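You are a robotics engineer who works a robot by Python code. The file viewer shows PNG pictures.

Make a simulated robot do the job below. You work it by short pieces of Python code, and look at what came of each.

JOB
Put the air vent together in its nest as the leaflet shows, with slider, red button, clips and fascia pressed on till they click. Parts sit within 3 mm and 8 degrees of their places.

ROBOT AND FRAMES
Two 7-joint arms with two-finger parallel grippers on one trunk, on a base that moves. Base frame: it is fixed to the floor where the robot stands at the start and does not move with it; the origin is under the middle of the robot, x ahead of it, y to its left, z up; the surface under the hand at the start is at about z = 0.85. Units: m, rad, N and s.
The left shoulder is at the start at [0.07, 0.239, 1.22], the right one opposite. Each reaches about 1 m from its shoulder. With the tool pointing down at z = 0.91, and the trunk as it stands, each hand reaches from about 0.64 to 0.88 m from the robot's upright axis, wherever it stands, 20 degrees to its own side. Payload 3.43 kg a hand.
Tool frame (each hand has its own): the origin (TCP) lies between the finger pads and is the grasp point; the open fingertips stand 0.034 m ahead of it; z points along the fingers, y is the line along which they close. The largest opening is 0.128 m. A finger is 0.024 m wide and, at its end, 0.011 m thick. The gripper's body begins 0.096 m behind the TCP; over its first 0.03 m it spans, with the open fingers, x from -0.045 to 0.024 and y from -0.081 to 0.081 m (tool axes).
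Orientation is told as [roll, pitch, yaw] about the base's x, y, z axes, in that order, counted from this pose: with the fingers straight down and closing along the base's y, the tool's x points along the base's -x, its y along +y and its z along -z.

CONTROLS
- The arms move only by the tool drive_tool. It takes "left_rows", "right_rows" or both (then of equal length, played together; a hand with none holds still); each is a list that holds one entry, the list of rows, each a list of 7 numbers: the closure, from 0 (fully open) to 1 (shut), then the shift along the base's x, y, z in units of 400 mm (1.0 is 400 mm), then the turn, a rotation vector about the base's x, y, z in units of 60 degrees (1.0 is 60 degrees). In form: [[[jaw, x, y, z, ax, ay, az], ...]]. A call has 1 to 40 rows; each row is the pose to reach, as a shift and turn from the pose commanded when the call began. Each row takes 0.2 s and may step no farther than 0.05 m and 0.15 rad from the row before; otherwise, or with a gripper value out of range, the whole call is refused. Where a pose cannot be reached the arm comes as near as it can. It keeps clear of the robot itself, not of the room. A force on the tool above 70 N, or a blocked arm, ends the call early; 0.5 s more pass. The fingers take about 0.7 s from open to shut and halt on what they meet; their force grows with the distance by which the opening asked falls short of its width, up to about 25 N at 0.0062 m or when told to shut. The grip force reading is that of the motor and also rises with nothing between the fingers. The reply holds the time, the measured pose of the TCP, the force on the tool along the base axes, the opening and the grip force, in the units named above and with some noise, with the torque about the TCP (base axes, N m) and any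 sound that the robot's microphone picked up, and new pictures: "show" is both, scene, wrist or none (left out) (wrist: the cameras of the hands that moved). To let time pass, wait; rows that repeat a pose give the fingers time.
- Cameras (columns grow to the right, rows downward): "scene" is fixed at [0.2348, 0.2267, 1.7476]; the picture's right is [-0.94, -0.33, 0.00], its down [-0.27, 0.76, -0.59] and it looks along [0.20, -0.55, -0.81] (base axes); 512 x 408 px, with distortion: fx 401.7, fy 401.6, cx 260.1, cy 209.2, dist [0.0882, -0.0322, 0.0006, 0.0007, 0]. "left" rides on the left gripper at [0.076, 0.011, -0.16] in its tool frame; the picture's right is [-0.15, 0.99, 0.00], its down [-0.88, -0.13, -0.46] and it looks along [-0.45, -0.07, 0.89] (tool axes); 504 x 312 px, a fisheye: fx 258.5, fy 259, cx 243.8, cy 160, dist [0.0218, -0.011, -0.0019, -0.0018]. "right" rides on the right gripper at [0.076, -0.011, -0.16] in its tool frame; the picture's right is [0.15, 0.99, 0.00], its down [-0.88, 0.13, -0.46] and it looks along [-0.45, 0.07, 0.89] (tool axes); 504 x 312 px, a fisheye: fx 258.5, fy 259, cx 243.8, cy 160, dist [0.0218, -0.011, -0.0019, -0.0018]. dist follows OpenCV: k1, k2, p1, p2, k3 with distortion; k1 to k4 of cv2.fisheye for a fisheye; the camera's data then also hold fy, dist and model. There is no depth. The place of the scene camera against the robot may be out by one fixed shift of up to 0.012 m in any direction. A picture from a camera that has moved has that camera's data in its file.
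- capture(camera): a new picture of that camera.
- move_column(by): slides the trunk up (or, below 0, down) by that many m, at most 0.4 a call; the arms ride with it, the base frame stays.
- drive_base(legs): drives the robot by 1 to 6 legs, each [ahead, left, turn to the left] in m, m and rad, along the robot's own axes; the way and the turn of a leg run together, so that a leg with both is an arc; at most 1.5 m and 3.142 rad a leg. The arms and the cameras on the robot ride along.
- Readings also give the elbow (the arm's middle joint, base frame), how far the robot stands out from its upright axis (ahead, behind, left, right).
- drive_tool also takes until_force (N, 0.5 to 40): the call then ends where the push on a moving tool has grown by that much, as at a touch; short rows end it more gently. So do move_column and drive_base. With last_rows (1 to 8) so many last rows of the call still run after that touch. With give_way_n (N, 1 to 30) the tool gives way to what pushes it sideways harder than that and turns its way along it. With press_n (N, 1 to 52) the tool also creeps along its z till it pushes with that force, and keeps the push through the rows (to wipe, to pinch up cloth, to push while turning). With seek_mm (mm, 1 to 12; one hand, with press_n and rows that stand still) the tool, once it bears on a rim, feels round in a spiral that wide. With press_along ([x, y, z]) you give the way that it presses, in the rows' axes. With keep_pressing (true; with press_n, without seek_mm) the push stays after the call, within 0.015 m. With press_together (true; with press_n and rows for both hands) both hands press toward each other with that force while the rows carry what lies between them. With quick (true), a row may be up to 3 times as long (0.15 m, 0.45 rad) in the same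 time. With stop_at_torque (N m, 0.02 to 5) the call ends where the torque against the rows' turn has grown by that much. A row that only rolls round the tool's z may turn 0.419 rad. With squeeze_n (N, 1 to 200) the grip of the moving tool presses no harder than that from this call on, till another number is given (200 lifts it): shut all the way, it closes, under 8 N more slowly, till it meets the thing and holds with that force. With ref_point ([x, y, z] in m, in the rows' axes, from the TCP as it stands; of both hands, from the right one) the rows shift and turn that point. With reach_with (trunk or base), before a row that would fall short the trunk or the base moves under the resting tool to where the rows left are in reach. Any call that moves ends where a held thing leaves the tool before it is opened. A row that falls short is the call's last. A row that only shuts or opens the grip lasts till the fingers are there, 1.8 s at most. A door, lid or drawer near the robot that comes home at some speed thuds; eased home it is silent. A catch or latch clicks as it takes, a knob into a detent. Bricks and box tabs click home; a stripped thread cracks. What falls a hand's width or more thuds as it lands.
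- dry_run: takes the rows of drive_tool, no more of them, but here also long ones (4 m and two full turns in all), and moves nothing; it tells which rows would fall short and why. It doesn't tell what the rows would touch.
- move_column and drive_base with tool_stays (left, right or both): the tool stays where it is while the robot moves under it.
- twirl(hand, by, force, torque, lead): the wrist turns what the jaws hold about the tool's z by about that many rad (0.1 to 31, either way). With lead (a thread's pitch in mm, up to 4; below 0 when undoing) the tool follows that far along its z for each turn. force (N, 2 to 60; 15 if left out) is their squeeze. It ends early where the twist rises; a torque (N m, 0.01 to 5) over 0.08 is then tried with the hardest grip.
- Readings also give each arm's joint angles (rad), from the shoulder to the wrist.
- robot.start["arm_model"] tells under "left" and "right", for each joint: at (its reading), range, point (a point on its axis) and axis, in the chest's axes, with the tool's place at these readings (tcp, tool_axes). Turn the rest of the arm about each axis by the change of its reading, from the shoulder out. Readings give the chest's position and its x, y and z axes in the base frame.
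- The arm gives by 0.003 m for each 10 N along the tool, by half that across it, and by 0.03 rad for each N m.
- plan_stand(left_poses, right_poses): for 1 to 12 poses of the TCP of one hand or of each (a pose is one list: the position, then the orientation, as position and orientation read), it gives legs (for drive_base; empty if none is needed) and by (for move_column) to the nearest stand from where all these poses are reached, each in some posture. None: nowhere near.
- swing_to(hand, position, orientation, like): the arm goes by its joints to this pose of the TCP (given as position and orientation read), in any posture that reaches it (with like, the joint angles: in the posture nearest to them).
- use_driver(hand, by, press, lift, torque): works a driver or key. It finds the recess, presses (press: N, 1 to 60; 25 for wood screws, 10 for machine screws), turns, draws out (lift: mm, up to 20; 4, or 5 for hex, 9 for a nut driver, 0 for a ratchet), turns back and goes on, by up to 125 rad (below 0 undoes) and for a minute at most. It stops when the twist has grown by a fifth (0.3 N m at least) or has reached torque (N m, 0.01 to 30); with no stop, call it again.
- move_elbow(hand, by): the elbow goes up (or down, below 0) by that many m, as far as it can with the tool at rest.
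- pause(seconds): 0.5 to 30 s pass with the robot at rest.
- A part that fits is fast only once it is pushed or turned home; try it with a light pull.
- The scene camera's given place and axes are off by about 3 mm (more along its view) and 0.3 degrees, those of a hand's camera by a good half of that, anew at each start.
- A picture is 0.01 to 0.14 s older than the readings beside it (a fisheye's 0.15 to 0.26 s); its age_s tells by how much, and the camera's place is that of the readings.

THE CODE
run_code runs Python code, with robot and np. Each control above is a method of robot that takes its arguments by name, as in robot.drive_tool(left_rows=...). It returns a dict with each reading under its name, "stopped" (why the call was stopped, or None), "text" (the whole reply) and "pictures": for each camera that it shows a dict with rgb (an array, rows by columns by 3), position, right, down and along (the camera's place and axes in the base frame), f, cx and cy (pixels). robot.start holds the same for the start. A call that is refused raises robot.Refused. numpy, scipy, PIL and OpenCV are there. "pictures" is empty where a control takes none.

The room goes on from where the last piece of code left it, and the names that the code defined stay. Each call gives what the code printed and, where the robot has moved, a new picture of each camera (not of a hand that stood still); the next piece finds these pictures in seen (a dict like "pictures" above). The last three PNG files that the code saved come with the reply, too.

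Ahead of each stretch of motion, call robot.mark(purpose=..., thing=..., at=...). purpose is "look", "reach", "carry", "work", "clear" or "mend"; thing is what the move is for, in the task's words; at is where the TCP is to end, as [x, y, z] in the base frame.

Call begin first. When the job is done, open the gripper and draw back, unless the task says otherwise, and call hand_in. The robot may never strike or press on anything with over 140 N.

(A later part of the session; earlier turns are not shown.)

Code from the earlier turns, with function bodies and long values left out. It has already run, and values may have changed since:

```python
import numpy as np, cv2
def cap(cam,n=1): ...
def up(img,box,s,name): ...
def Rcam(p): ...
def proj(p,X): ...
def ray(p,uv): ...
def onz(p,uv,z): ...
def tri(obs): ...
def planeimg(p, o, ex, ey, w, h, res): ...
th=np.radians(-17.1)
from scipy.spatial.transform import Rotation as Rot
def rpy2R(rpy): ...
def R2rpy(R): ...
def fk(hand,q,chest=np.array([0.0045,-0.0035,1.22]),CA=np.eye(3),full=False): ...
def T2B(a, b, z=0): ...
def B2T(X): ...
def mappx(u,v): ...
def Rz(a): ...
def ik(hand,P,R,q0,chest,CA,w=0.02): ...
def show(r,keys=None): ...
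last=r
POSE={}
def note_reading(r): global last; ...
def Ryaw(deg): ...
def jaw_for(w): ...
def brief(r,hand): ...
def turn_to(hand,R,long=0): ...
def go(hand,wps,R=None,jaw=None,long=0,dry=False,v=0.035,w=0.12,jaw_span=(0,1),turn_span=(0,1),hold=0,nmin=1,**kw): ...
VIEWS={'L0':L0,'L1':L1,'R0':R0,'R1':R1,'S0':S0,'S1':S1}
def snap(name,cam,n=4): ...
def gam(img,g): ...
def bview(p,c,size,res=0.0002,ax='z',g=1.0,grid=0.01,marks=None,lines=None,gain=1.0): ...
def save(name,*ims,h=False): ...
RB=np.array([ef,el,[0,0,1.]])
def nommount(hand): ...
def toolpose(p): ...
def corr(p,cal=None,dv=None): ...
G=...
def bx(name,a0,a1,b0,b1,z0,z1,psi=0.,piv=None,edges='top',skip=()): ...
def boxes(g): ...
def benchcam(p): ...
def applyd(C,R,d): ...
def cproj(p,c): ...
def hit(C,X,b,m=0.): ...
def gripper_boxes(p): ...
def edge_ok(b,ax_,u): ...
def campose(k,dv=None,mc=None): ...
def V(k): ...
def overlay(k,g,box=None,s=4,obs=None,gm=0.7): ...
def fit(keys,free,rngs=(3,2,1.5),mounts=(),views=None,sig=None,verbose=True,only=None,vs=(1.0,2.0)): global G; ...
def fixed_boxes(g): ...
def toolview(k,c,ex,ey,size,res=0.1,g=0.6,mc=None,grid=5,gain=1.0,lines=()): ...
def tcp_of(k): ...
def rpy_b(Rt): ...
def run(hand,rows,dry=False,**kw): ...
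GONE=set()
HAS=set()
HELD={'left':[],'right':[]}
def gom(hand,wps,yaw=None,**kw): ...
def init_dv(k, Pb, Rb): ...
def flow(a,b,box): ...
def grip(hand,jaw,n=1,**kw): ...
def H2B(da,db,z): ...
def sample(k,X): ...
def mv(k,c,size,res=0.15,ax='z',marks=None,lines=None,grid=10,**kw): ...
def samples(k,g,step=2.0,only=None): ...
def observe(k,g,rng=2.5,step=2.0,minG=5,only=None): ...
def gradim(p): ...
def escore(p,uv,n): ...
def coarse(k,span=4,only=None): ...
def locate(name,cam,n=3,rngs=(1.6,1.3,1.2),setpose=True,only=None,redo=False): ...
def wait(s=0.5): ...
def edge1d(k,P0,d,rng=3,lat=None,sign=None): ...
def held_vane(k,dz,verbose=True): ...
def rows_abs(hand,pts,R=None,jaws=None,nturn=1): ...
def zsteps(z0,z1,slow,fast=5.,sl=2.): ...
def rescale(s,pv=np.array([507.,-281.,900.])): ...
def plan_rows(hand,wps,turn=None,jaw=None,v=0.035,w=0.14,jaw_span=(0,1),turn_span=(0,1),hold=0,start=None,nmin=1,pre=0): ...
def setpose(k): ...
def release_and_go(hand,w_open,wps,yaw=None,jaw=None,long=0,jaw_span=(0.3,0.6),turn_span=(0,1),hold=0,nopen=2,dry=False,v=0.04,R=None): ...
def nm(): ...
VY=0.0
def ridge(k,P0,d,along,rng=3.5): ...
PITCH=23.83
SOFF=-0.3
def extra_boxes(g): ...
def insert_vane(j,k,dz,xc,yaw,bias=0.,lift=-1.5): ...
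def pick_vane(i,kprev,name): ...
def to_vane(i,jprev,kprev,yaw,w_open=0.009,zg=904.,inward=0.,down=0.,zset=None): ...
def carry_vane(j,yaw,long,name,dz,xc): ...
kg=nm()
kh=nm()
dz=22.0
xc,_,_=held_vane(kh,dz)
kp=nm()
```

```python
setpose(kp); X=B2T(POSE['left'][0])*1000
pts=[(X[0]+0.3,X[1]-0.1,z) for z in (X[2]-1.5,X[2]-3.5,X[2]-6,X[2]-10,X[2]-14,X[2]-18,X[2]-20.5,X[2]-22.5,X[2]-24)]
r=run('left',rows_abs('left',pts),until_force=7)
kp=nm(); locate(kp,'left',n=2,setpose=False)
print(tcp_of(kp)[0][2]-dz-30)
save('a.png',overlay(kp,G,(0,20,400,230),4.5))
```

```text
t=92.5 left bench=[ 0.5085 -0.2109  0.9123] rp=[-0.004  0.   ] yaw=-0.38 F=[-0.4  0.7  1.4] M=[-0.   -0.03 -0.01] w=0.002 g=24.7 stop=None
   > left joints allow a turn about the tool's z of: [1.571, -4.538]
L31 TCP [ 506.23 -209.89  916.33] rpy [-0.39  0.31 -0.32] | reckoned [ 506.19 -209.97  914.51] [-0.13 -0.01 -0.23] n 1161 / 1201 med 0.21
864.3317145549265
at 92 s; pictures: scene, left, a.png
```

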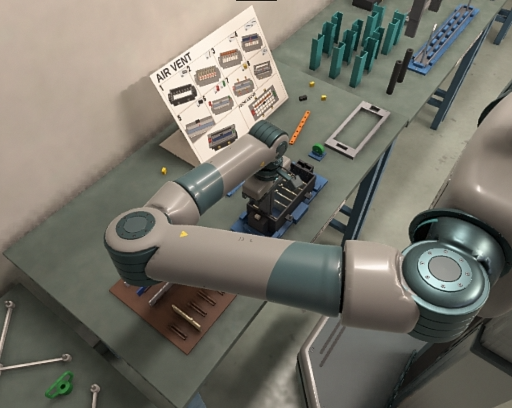

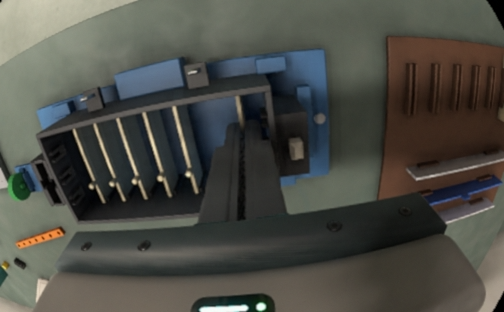

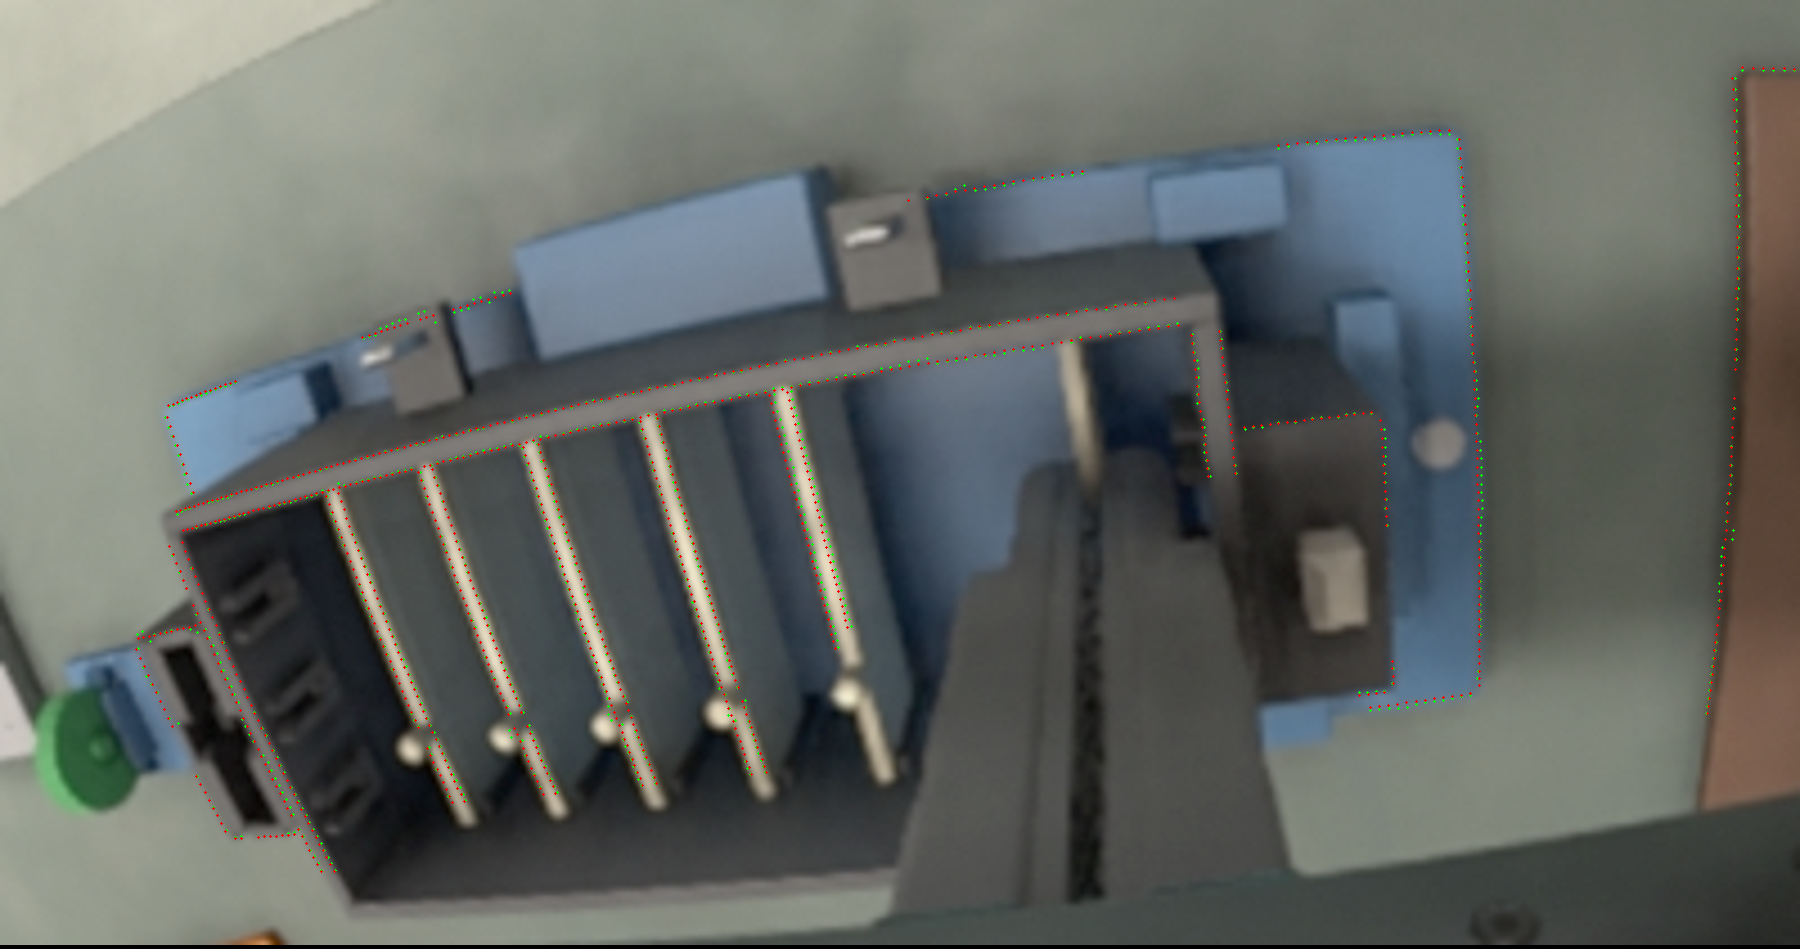

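```python
k=to_vane(5,3,kp,0,w_open=0.0053,inward=-0.7,zset=915.5)
kg=nm(); dz,xc,y=pick_vane(5,k,kg)
assert 0.001<last['left_width']<0.004
zr=last['left_position'][2]*1000+2.6; dz=(dz+G['vz']+zr)/2-G['vz']; print('dz',dz)
POSE['left']=VIEWS[kg]['dr']; xc,_,_=held_vane(kg,dz)
kh=nm(); res_=carry_vane(2,180,1,kh,dz,xc)
print(H2B(0,SOFF+2*PITCH,0),dz)
save('a.png',overlay(kh,G,(100,20,480,230),4.5))
save('c.png',*[toolview(k,(38,0,dz+28.2),(0,1,0),(-1,0,0),(16,24),0.04,g=0.8,grid=2) for k in(kg,kh)],h=True)
```

```text
t=96.7 left bench=[0.4913 0.112  0.9014] rp=[-0.002 -0.001] yaw=-0.38 F=[ 0.4 -0.6  0.8] M=[0.02 0.03 0.  ] w=0.0138 g=0.2 stop=None
   > left joints allow a turn about the tool's z of: [0.698, -5.236]
L32 TCP [488.03 112.83 905.52] rpy [ 0.04 -0.18 -0.29] | reckoned [489.01 112.47 904.  ] [-0.    0.   -0.33] n 337 / 380 med 0.13
centring [ 0.   -0.86  0.  ] model -0.86
t=97.8 left bench=[0.491  0.1117 0.9018] rp=[ 0.    -0.001] yaw=-0.38 F=[0.9 2.5 0.3] M=[ 0.09 -0.05  0.  ] w=0.0019 g=25.1 stop=None
   > left_mean force: [1.03, 1.24, -0.09]
   > right_mean force: [-0.18, 0.2, 0.04]
   > left joints allow a turn about the tool's z of: [0.698, -5.236]
L33 TCP [487.67 113.65 906.13] rpy [-0.04 -0.1  -0.33] | reckoned [489.01 111.62 904.  ] [-0.    0.   -0.33] n 300 / 300 med 0.12
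L33 vane in hand: x -1.20 y -0.21 [-0.2  -0.2  -0.21 -0.24 -0.19] top centre [488.9  113.42 886.06] bottom centre [488.95 113.4  856.06]
dz 19.206133954399206
L33 vane in hand: x -1.00 y -0.16 [-0.15 -0.14 -0.15 -0.18 -0.15] top centre [488.7  113.47 886.93] bottom centre [488.75 113.45 856.93]
t=105.3 left bench=[ 0.5105 -0.2345  0.9714] rp=[ 0.    -0.005] yaw=179.82 F=[ 0.6 -0.2  0.2] M=[0.06 0.02 0.  ] w=0.0019 g=25.1 stop=None
   > left_mean force: [-0.06, -0.06, -0.1]
   > right_mean force: [0.05, 0.07, 0.26]
   > left joints allow a turn about the tool's z of: [4.538, -1.222]
L34 TCP [ 509.08 -235.56  973.79] rpy [  -0.27   -0.57 -179.93] | reckoned [ 508.07 -234.1   974.47] [  0.    0.  179.7] n 1446 / 1519 med 0.2
L34 vane in hand: x -1.20 y 0.67 [1.05 0.7  0.5  0.55 0.56] top centre [ 507.69 -236.14  954.59] bottom centre [ 507.39 -236.    924.6 ]
[ 507.07051397 -234.09365315    0.        ] 19.206133954399206
at 105 s; pictures: scene, left, a.png, c.png
```

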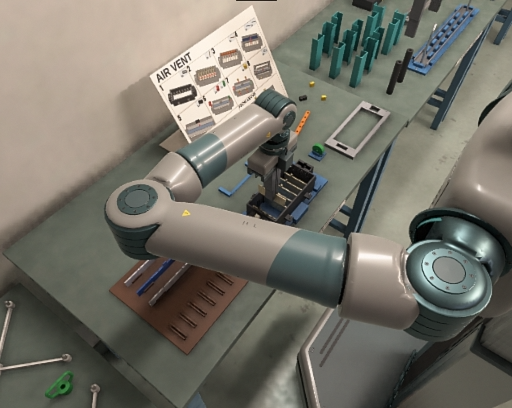

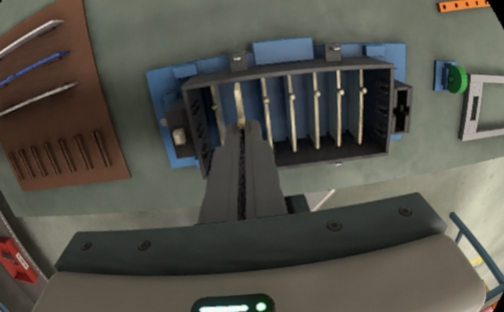

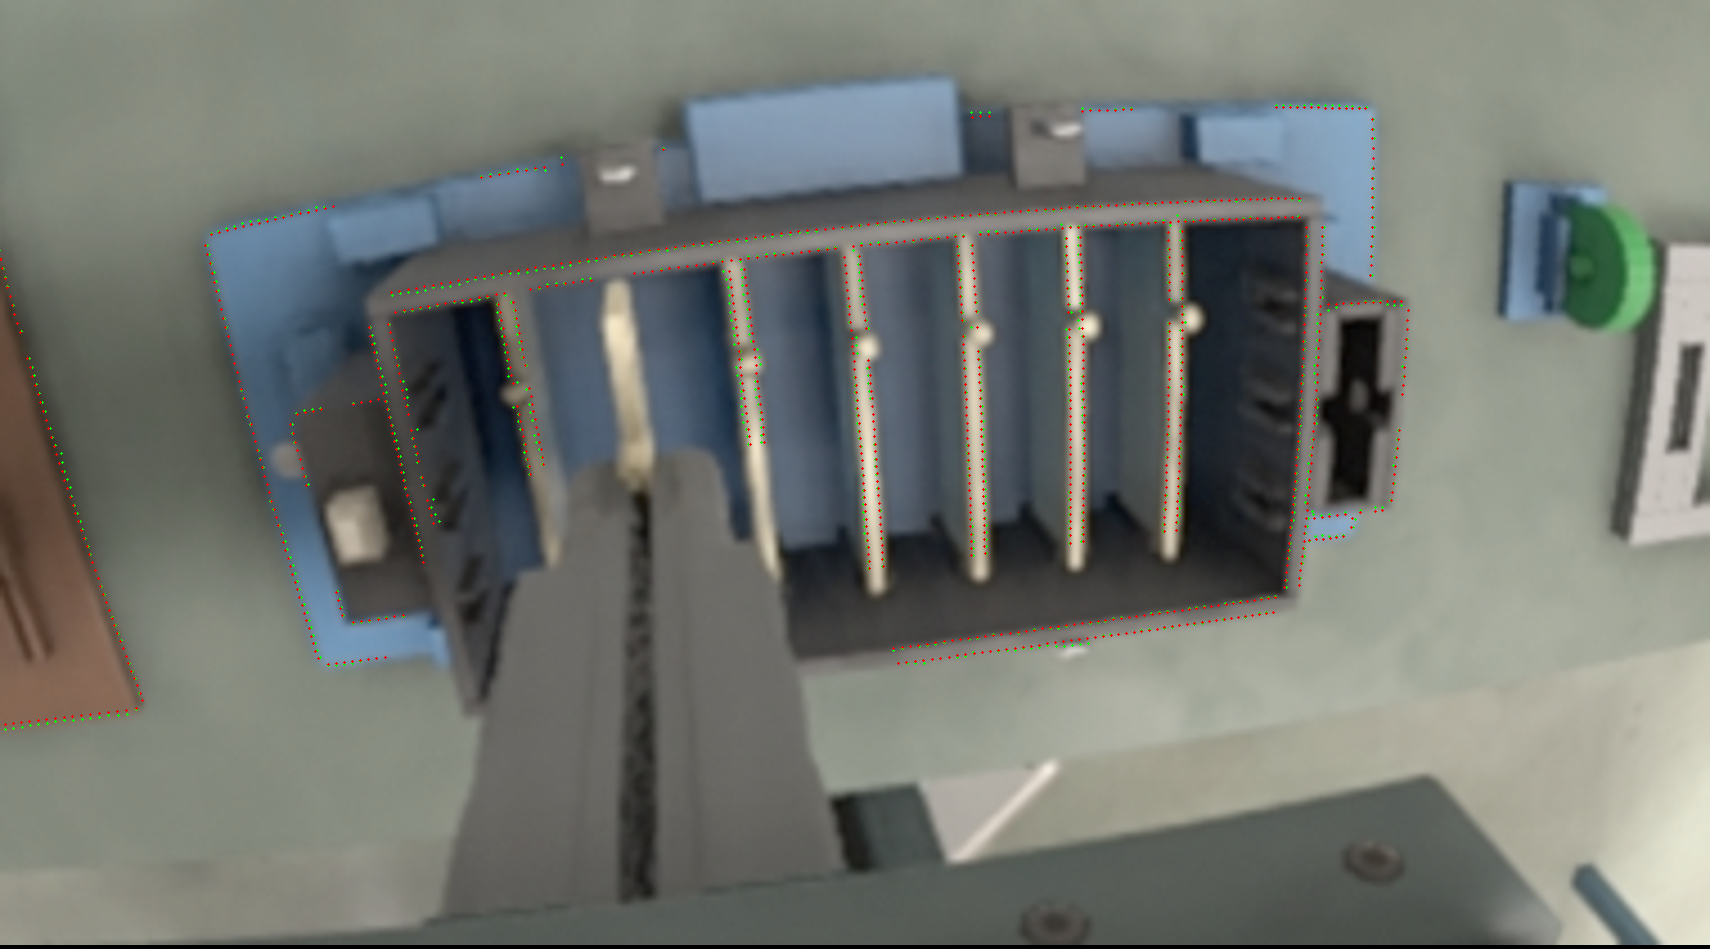

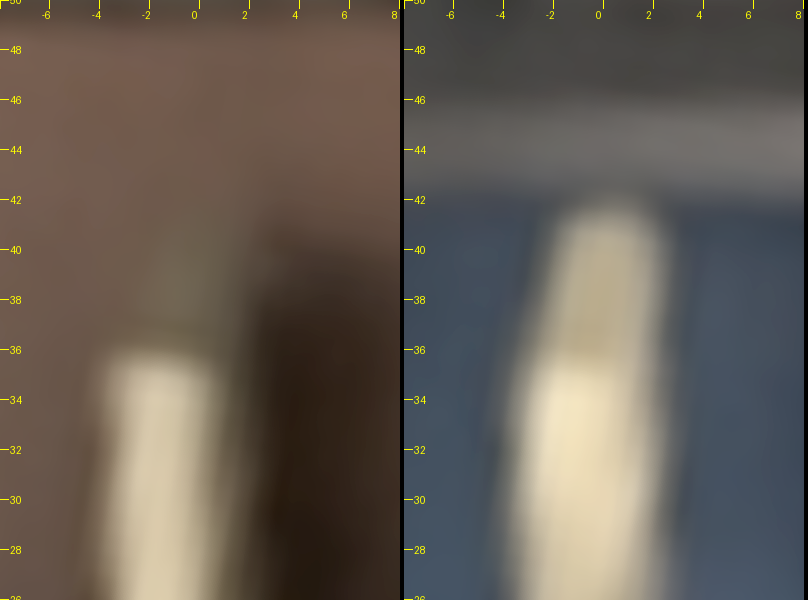

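```python
def insert_vane(j,k,dz,xc,yaw,bias=0.,lift=-1.5,uf=6):
    X,Rt=tcp_of(k); setpose(k)
    bot=X+Rt@np.array([xc,VY,dz+30]); d=H2B(0,SOFF+j*PITCH+bias,0)-bot; d[2]=0; print('shift',d.round(2))
    xy=X+d; b0=dz+30
    zend=864.0+b0-1.0
    zs=zsteps(X[2]+lift,zend,[(G['hz']+b0+1.5,G['hz']+b0-1.5),((900 if abs(j)==3 else 893)+b0,886+b0),(zend+4,0)],sl=2.5)
    if zs[-2]-zs[-1]<0.7: zs.pop(-2)
    pts=[(xy[0],xy[1],X[2]+lift)]+[(xy[0],xy[1],z) for z in zs]
    R=Rot.from_rotvec([0,0,np.radians(((yaw+G['hpsi'])-rpy_b(RB@POSE['left'][1])[2]+180)%360-180)]).as_matrix()@POSE['left'][1]
    r=run('left',rows_abs('left',pts,R),until_force=uf)
    z=B2T(np.array(r['left_position']))[2]*1000+2.2
    POSE['left']=(T2B(xy[0],xy[1],z)/1000,POSE['left'][1])
    print('vane bottom about',round(z-b0,1))
    return z-b0
zb=insert_vane(2,kh,dz,-1.0,180,lift=-1.0)
kp=nm(); locate(kp,'left',n=3,setpose=False)
print(tcp_of(kp)[0][2]-dz-30)
save('a.png',overlay(kp,G,(100,20,500,230),4.5))
```

```text
shift [-0.51  1.24  0.  ]
t=109.2 left bench=[ 0.5095 -0.2318  0.9108] rp=[ 0.001 -0.007] yaw=179.42 F=[-0.4 -1.6  0.9] M=[-0.04  0.05  0.03] w=0.0019 g=25.5 stop=None
   > left joints allow a turn about the tool's z of: [4.712, -1.396]
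vane bottom about 863.8
L35 TCP [ 507.7  -233.49  914.77] rpy [ -0.28  -0.62 179.61] | reckoned [ 508.56 -234.33  913.  ] [-8.000e-02 -1.700e-01  1.797e+02] n 1319 / 1459 med 0.2
865.5630105467957
at 109 s; pictures: scene, left, a.png
```

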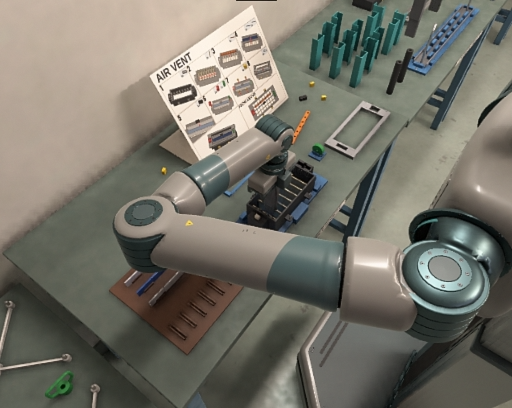

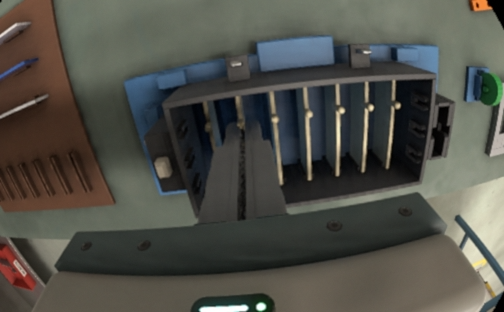

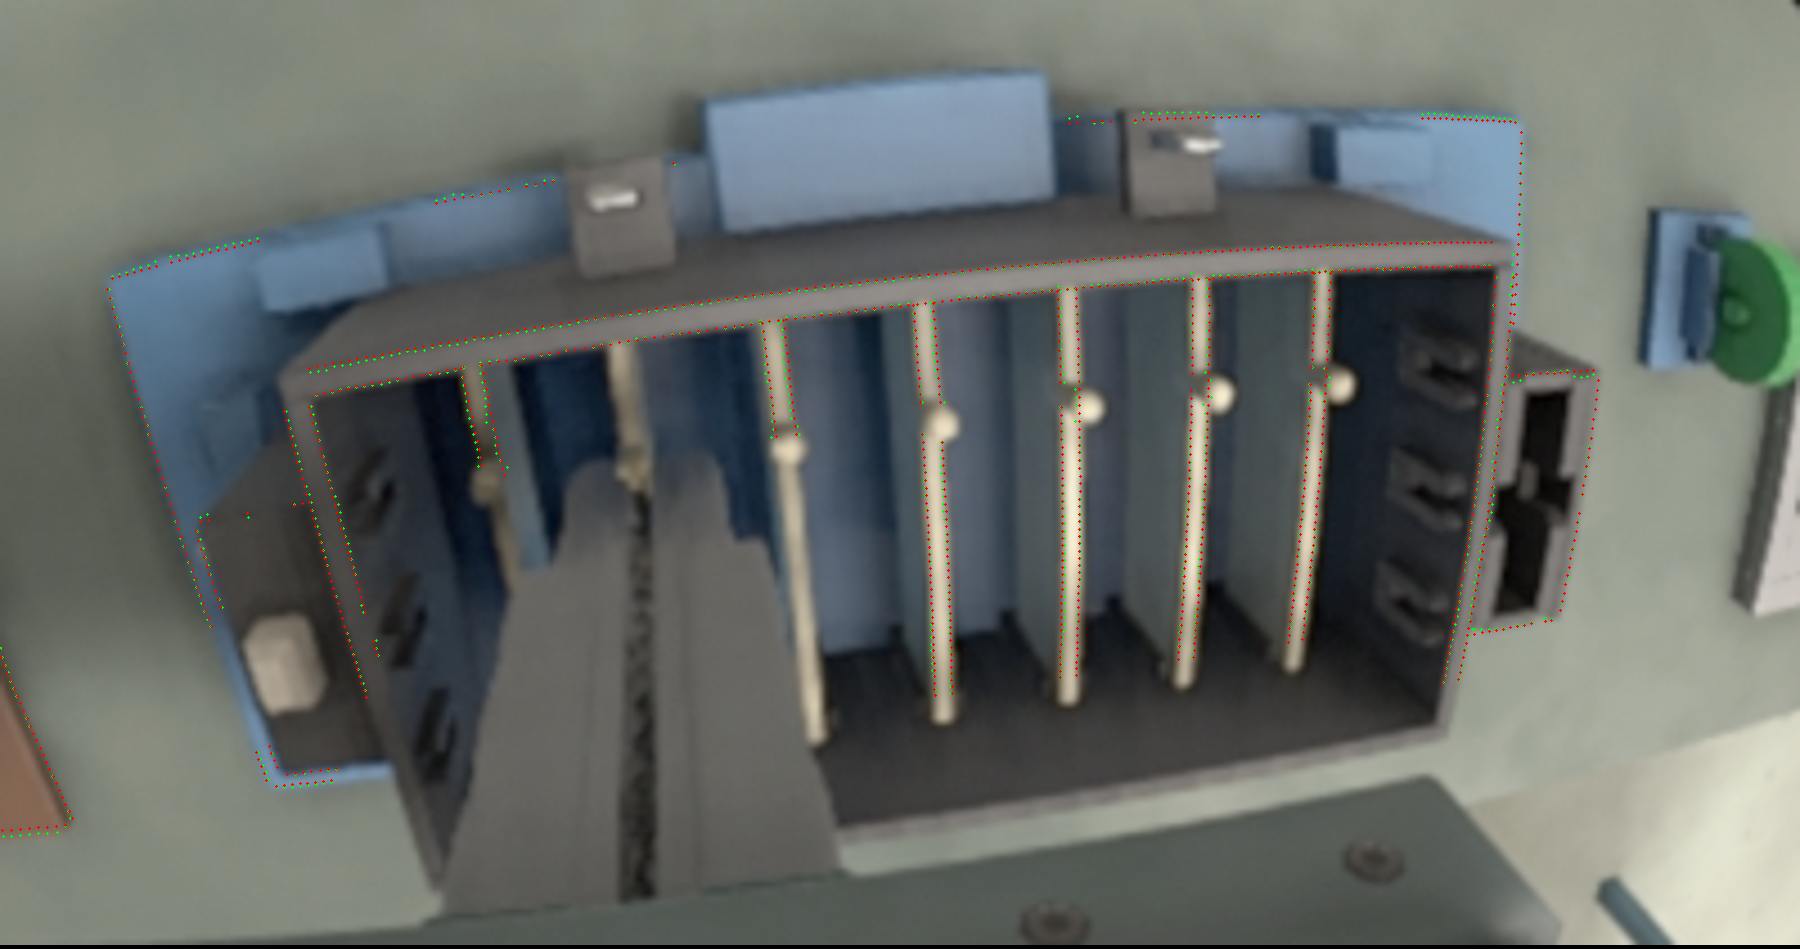

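```python
setpose(kp); POSE['left'][0][2]=0.9135; X=B2T(POSE['left'][0])*1000
tgt=np.array([G['sa0'],G['sb0'],945.])
robot.mark(purpose='clear',thing='last vane; on to the first slat',at=list(T2B(*tgt)/1000))
release_and_go('left',0.009,[X+[0,0,22],X+[0,0,45],X+[6,14,66],(545,-80,982),tgt+[-3,-20,22],tgt],yaw=90+G['tpsi'],jaw=jaw_for(0.016),turn_span=(0.18,0.92),hold=2)
HELD['left']=[]; HAS.add('p2')
ks=nm(); locate(ks,'left',n=4)
save('a.png',overlay(ks,G,(0,0,504,230),3.5))
chest=np.array(last['chest position']); CA=np.array(last['chest axes'])
q0=np.array(last['right_joint angles'])
LINK=np.array([632.5,-568.5,856.]); LPSI=12.75
for nme,pp,yw in (('hover',(632.5,-568.5,960),-90+LPSI),('grasp',(632.5,-568.5,885),-90+LPSI),('nest',(525,-281,930),-90),('nestup',(525,-281,975),-90)):
    q,e,elb=ik('right',T2B(*pp)/1000,Ryaw(yw),np.array([1.5,0.8,-1.7,1.8,-1.65,1.4,0]),chest,CA); print(nme,q.round(2),round(e,4),B2T(elb).round(2))
    if nme=='hover': q1=q
for t in np.linspace(0,1,11):
    p_,R_,pts=fk('right',q0+(q1-q0)*t,chest,CA,True); print(round(t,1),B2T(p_).round(3),(RB@R_[:,2]).round(2),'elbow',B2T(pts[3]).round(2))
```

```text
t=114.6 left bench=[0.5795 0.0457 0.9418] rp=[0.004 0.003] yaw=89.52 F=[ 0.3 -0.9  0.1] M=[-0.01  0.03 -0.01] w=0.016 g=0.0 stop=None
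   > left_mean force: [0.08, -0.08, -0.06]
   > right_mean force: [0.38, 0.06, 0.06]
   > left joints allow a turn about the tool's z of: [2.269, -3.491]
L36 TCP [576.81  46.31 942.3 ] rpy [1.600e-01 2.000e-02 8.964e+01] | reckoned [578.17  46.56 945.  ] [ 0.    0.   89.67] n 607 / 611 med 0.26
hover [ 1.57  0.87 -1.66  1.83 -1.59  1.48 -0.84] 0.0 [ 0.41 -0.82  1.23]
grasp [ 1.47  0.85 -1.72  1.79 -1.69  1.36 -0.84] 0.0 [ 0.42 -0.82  1.19]
nest [ 1.5   0.31 -1.67  1.98 -1.68  1.49  0.11] 0.0 [ 0.53 -0.62  1.2 ]
nestup [ 1.57  0.31 -1.63  1.99 -1.59  1.52  0.11] 0.0 [ 0.53 -0.62  1.23]
0.0 [ 0.419 -0.744  1.215] [ 0. -0. -1.] elbow [ 0.11 -0.88  1.47]
0.1 [ 0.419 -0.776  1.182] [ 0.04  0.09 -1.  ] elbow [ 0.09 -0.91  1.41]
0.2 [ 0.425 -0.792  1.141] [ 0.06  0.17 -0.98] elbow [ 0.09 -0.93  1.36]
0.3 [ 0.439 -0.792  1.097] [ 0.06  0.25 -0.97] elbow [ 0.1  -0.94  1.3 ]
0.4 [ 0.461 -0.776  1.054] [ 0.05  0.3  -0.95] elbow [ 0.13 -0.95  1.25]
0.5 [ 0.488 -0.748  1.017] [ 0.02  0.34 -0.94] elbow [ 0.17 -0.94  1.21]
0.6 [ 0.518 -0.711  0.988] [-0.01  0.34 -0.94] elbow [ 0.21 -0.93  1.19]
0.7 [ 0.548 -0.67   0.969] [-0.04  0.31 -0.95] elbow [ 0.27 -0.91  1.18]
0.8 [ 0.577 -0.63   0.957] [-0.05  0.24 -0.97] elbow [ 0.32 -0.89  1.18]
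0.9 [ 0.604 -0.595  0.954] [-0.04  0.14 -0.99] elbow [ 0.37 -0.86  1.2 ]
1.0 [ 0.633 -0.568  0.96 ] [-0.  0. -1.] elbow [ 0.41 -0.82  1.23]
at 115 s; pictures: scene, left, a.png
```

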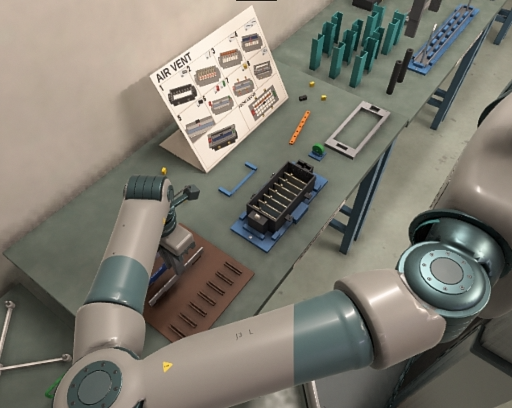

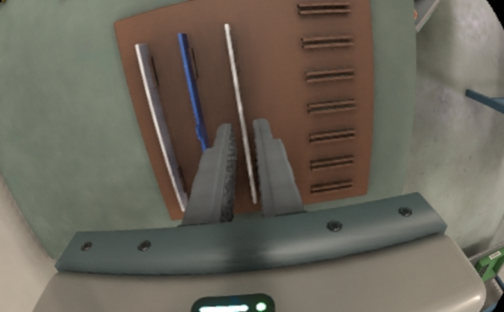

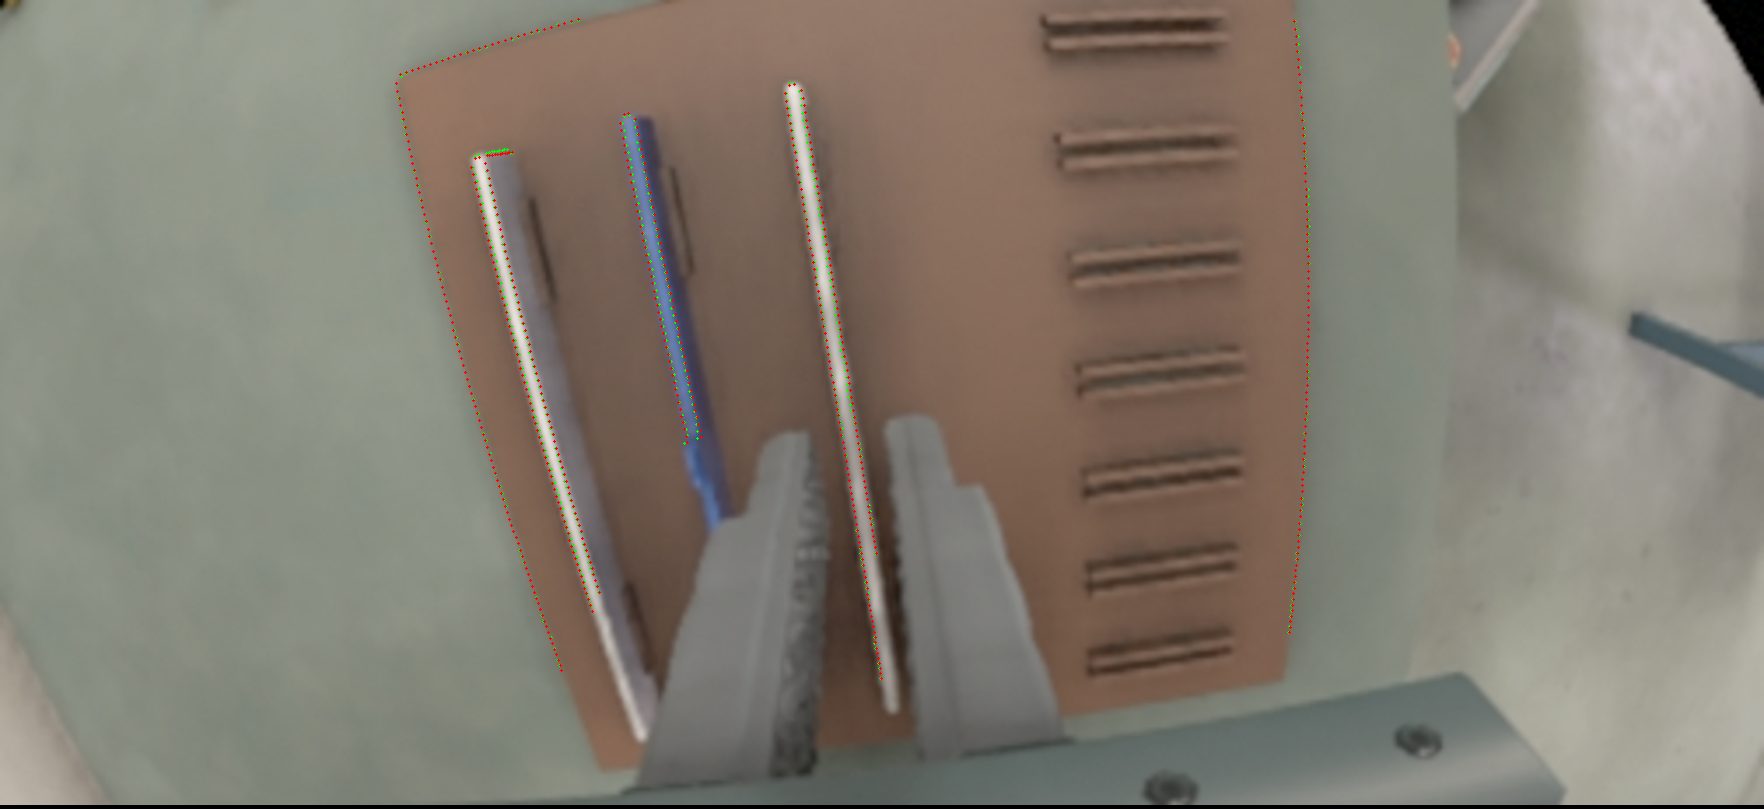

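```python
tgt=np.array([632.5,-568.5,975.])
q1,e,_=ik('right',T2B(*tgt)/1000,Ryaw(-90+LPSI),np.array([1.5,0.8,-1.7,1.8,-1.65,1.4,-0.8]),chest,CA)
robot.mark(purpose='reach',thing='link bar',at=list(T2B(632.5,-568.5,885)/1000))
oldL=POSE['left']
r=robot.swing_to(hand='right',position=[float(c) for c in T2B(*tgt)/1000],orientation=[0,0,float(th+np.radians(-90+LPSI))],like=[float(c) for c in q1])
note_reading(r); POSE['left']=oldL; brief(r,'right'); print(r['right_joint angles'])
p=snap('R2','right',5); p['gone']=tuple(GONE); p['has']=tuple(HAS); p['dr']=POSE['right']
up(p['rgb'],(0,0,504,240),3.5,'a.png')
```

```text
t=119.5 right bench=[ 0.6333 -0.5688  0.9733] rp=[-0.001 -0.001] yaw=-77.27 F=[-0.4 -0.  -0.4] M=[ 0.01 -0.02  0.02] w=0.1278 g=0.1 stop=None
[1.55, 0.876, -1.588, 1.845, -1.595, 1.541, -0.822]
at 119 s; pictures: scene, right, a.png
```

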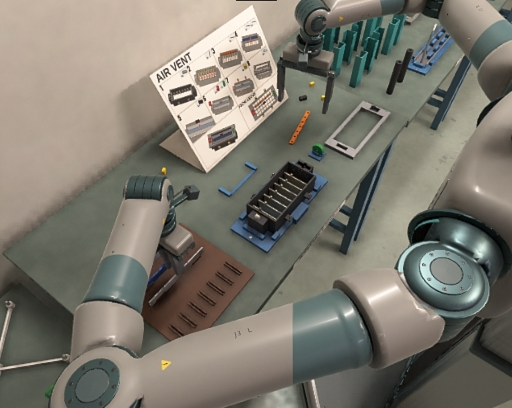

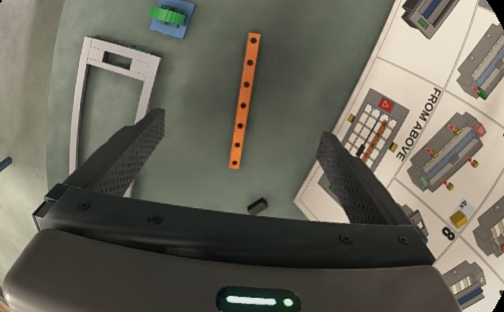

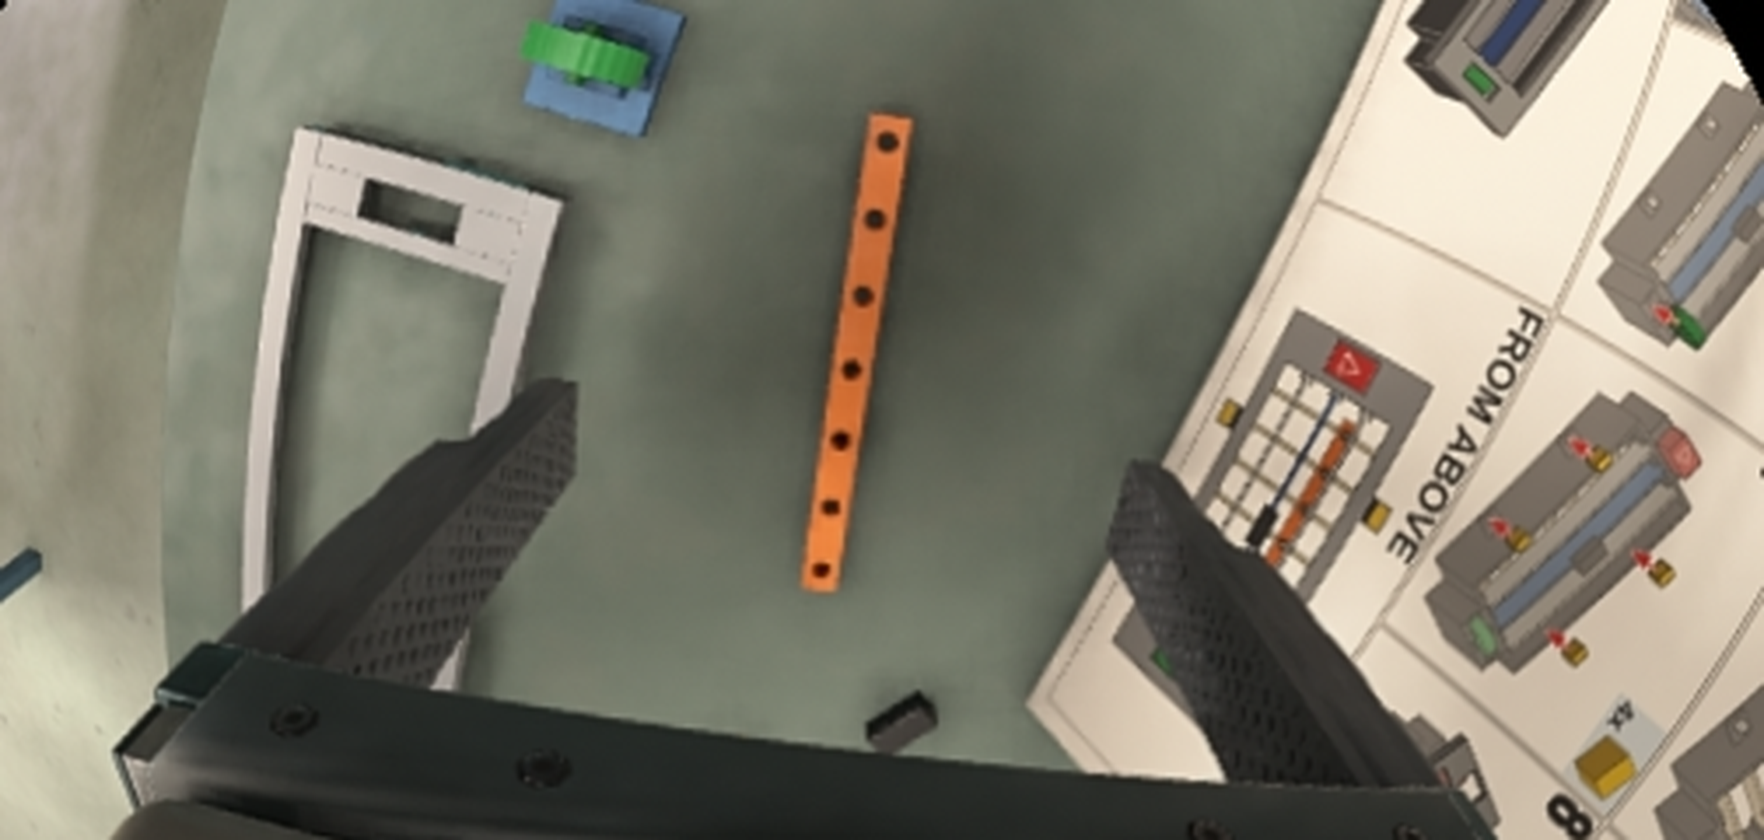

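```python
BL=np.array([746.5,-247.,852.]); BR=np.array([744.5,-660.,852.]); TL=np.array([917.,-263.,1104.])
print([ (B2T(np.array(x))*1000).round(0) for x in ([0.6409,-0.4555,0.8539],[0.5108,-0.8482,0.866],[0.7999,-0.5213,1.1025],[0.6655,-0.9159,1.1077])])
exl=np.array([-0.005,-1,0]); upl=np.array([171,0,252.]); upl/=np.linalg.norm(upl)
def leaf(k,u,v,w,h,res):
    c=BL+exl*u+upl*v
    return planeimg(V(k),T2B(*c)/1000,T2B(*exl),-T2B(*upl),w/1000,h/1000,res/1000)
save('a.png',leaf('R2',270,110,320,220,0.2))
save('b.png',leaf('R2',305,47,160,90,0.1))
save('c.png',*[mv(k,(570,-620,858),(400,300),0.33,grid=20) for k in('R2','R0')],)
```

```text
[array([ 747., -247.,  854.]), array([ 738., -661.,  866.]), array([ 918., -263., 1102.]), array([ 905., -680., 1108.])]
at 119 s; pictures: a.png, b.png, c.png
```

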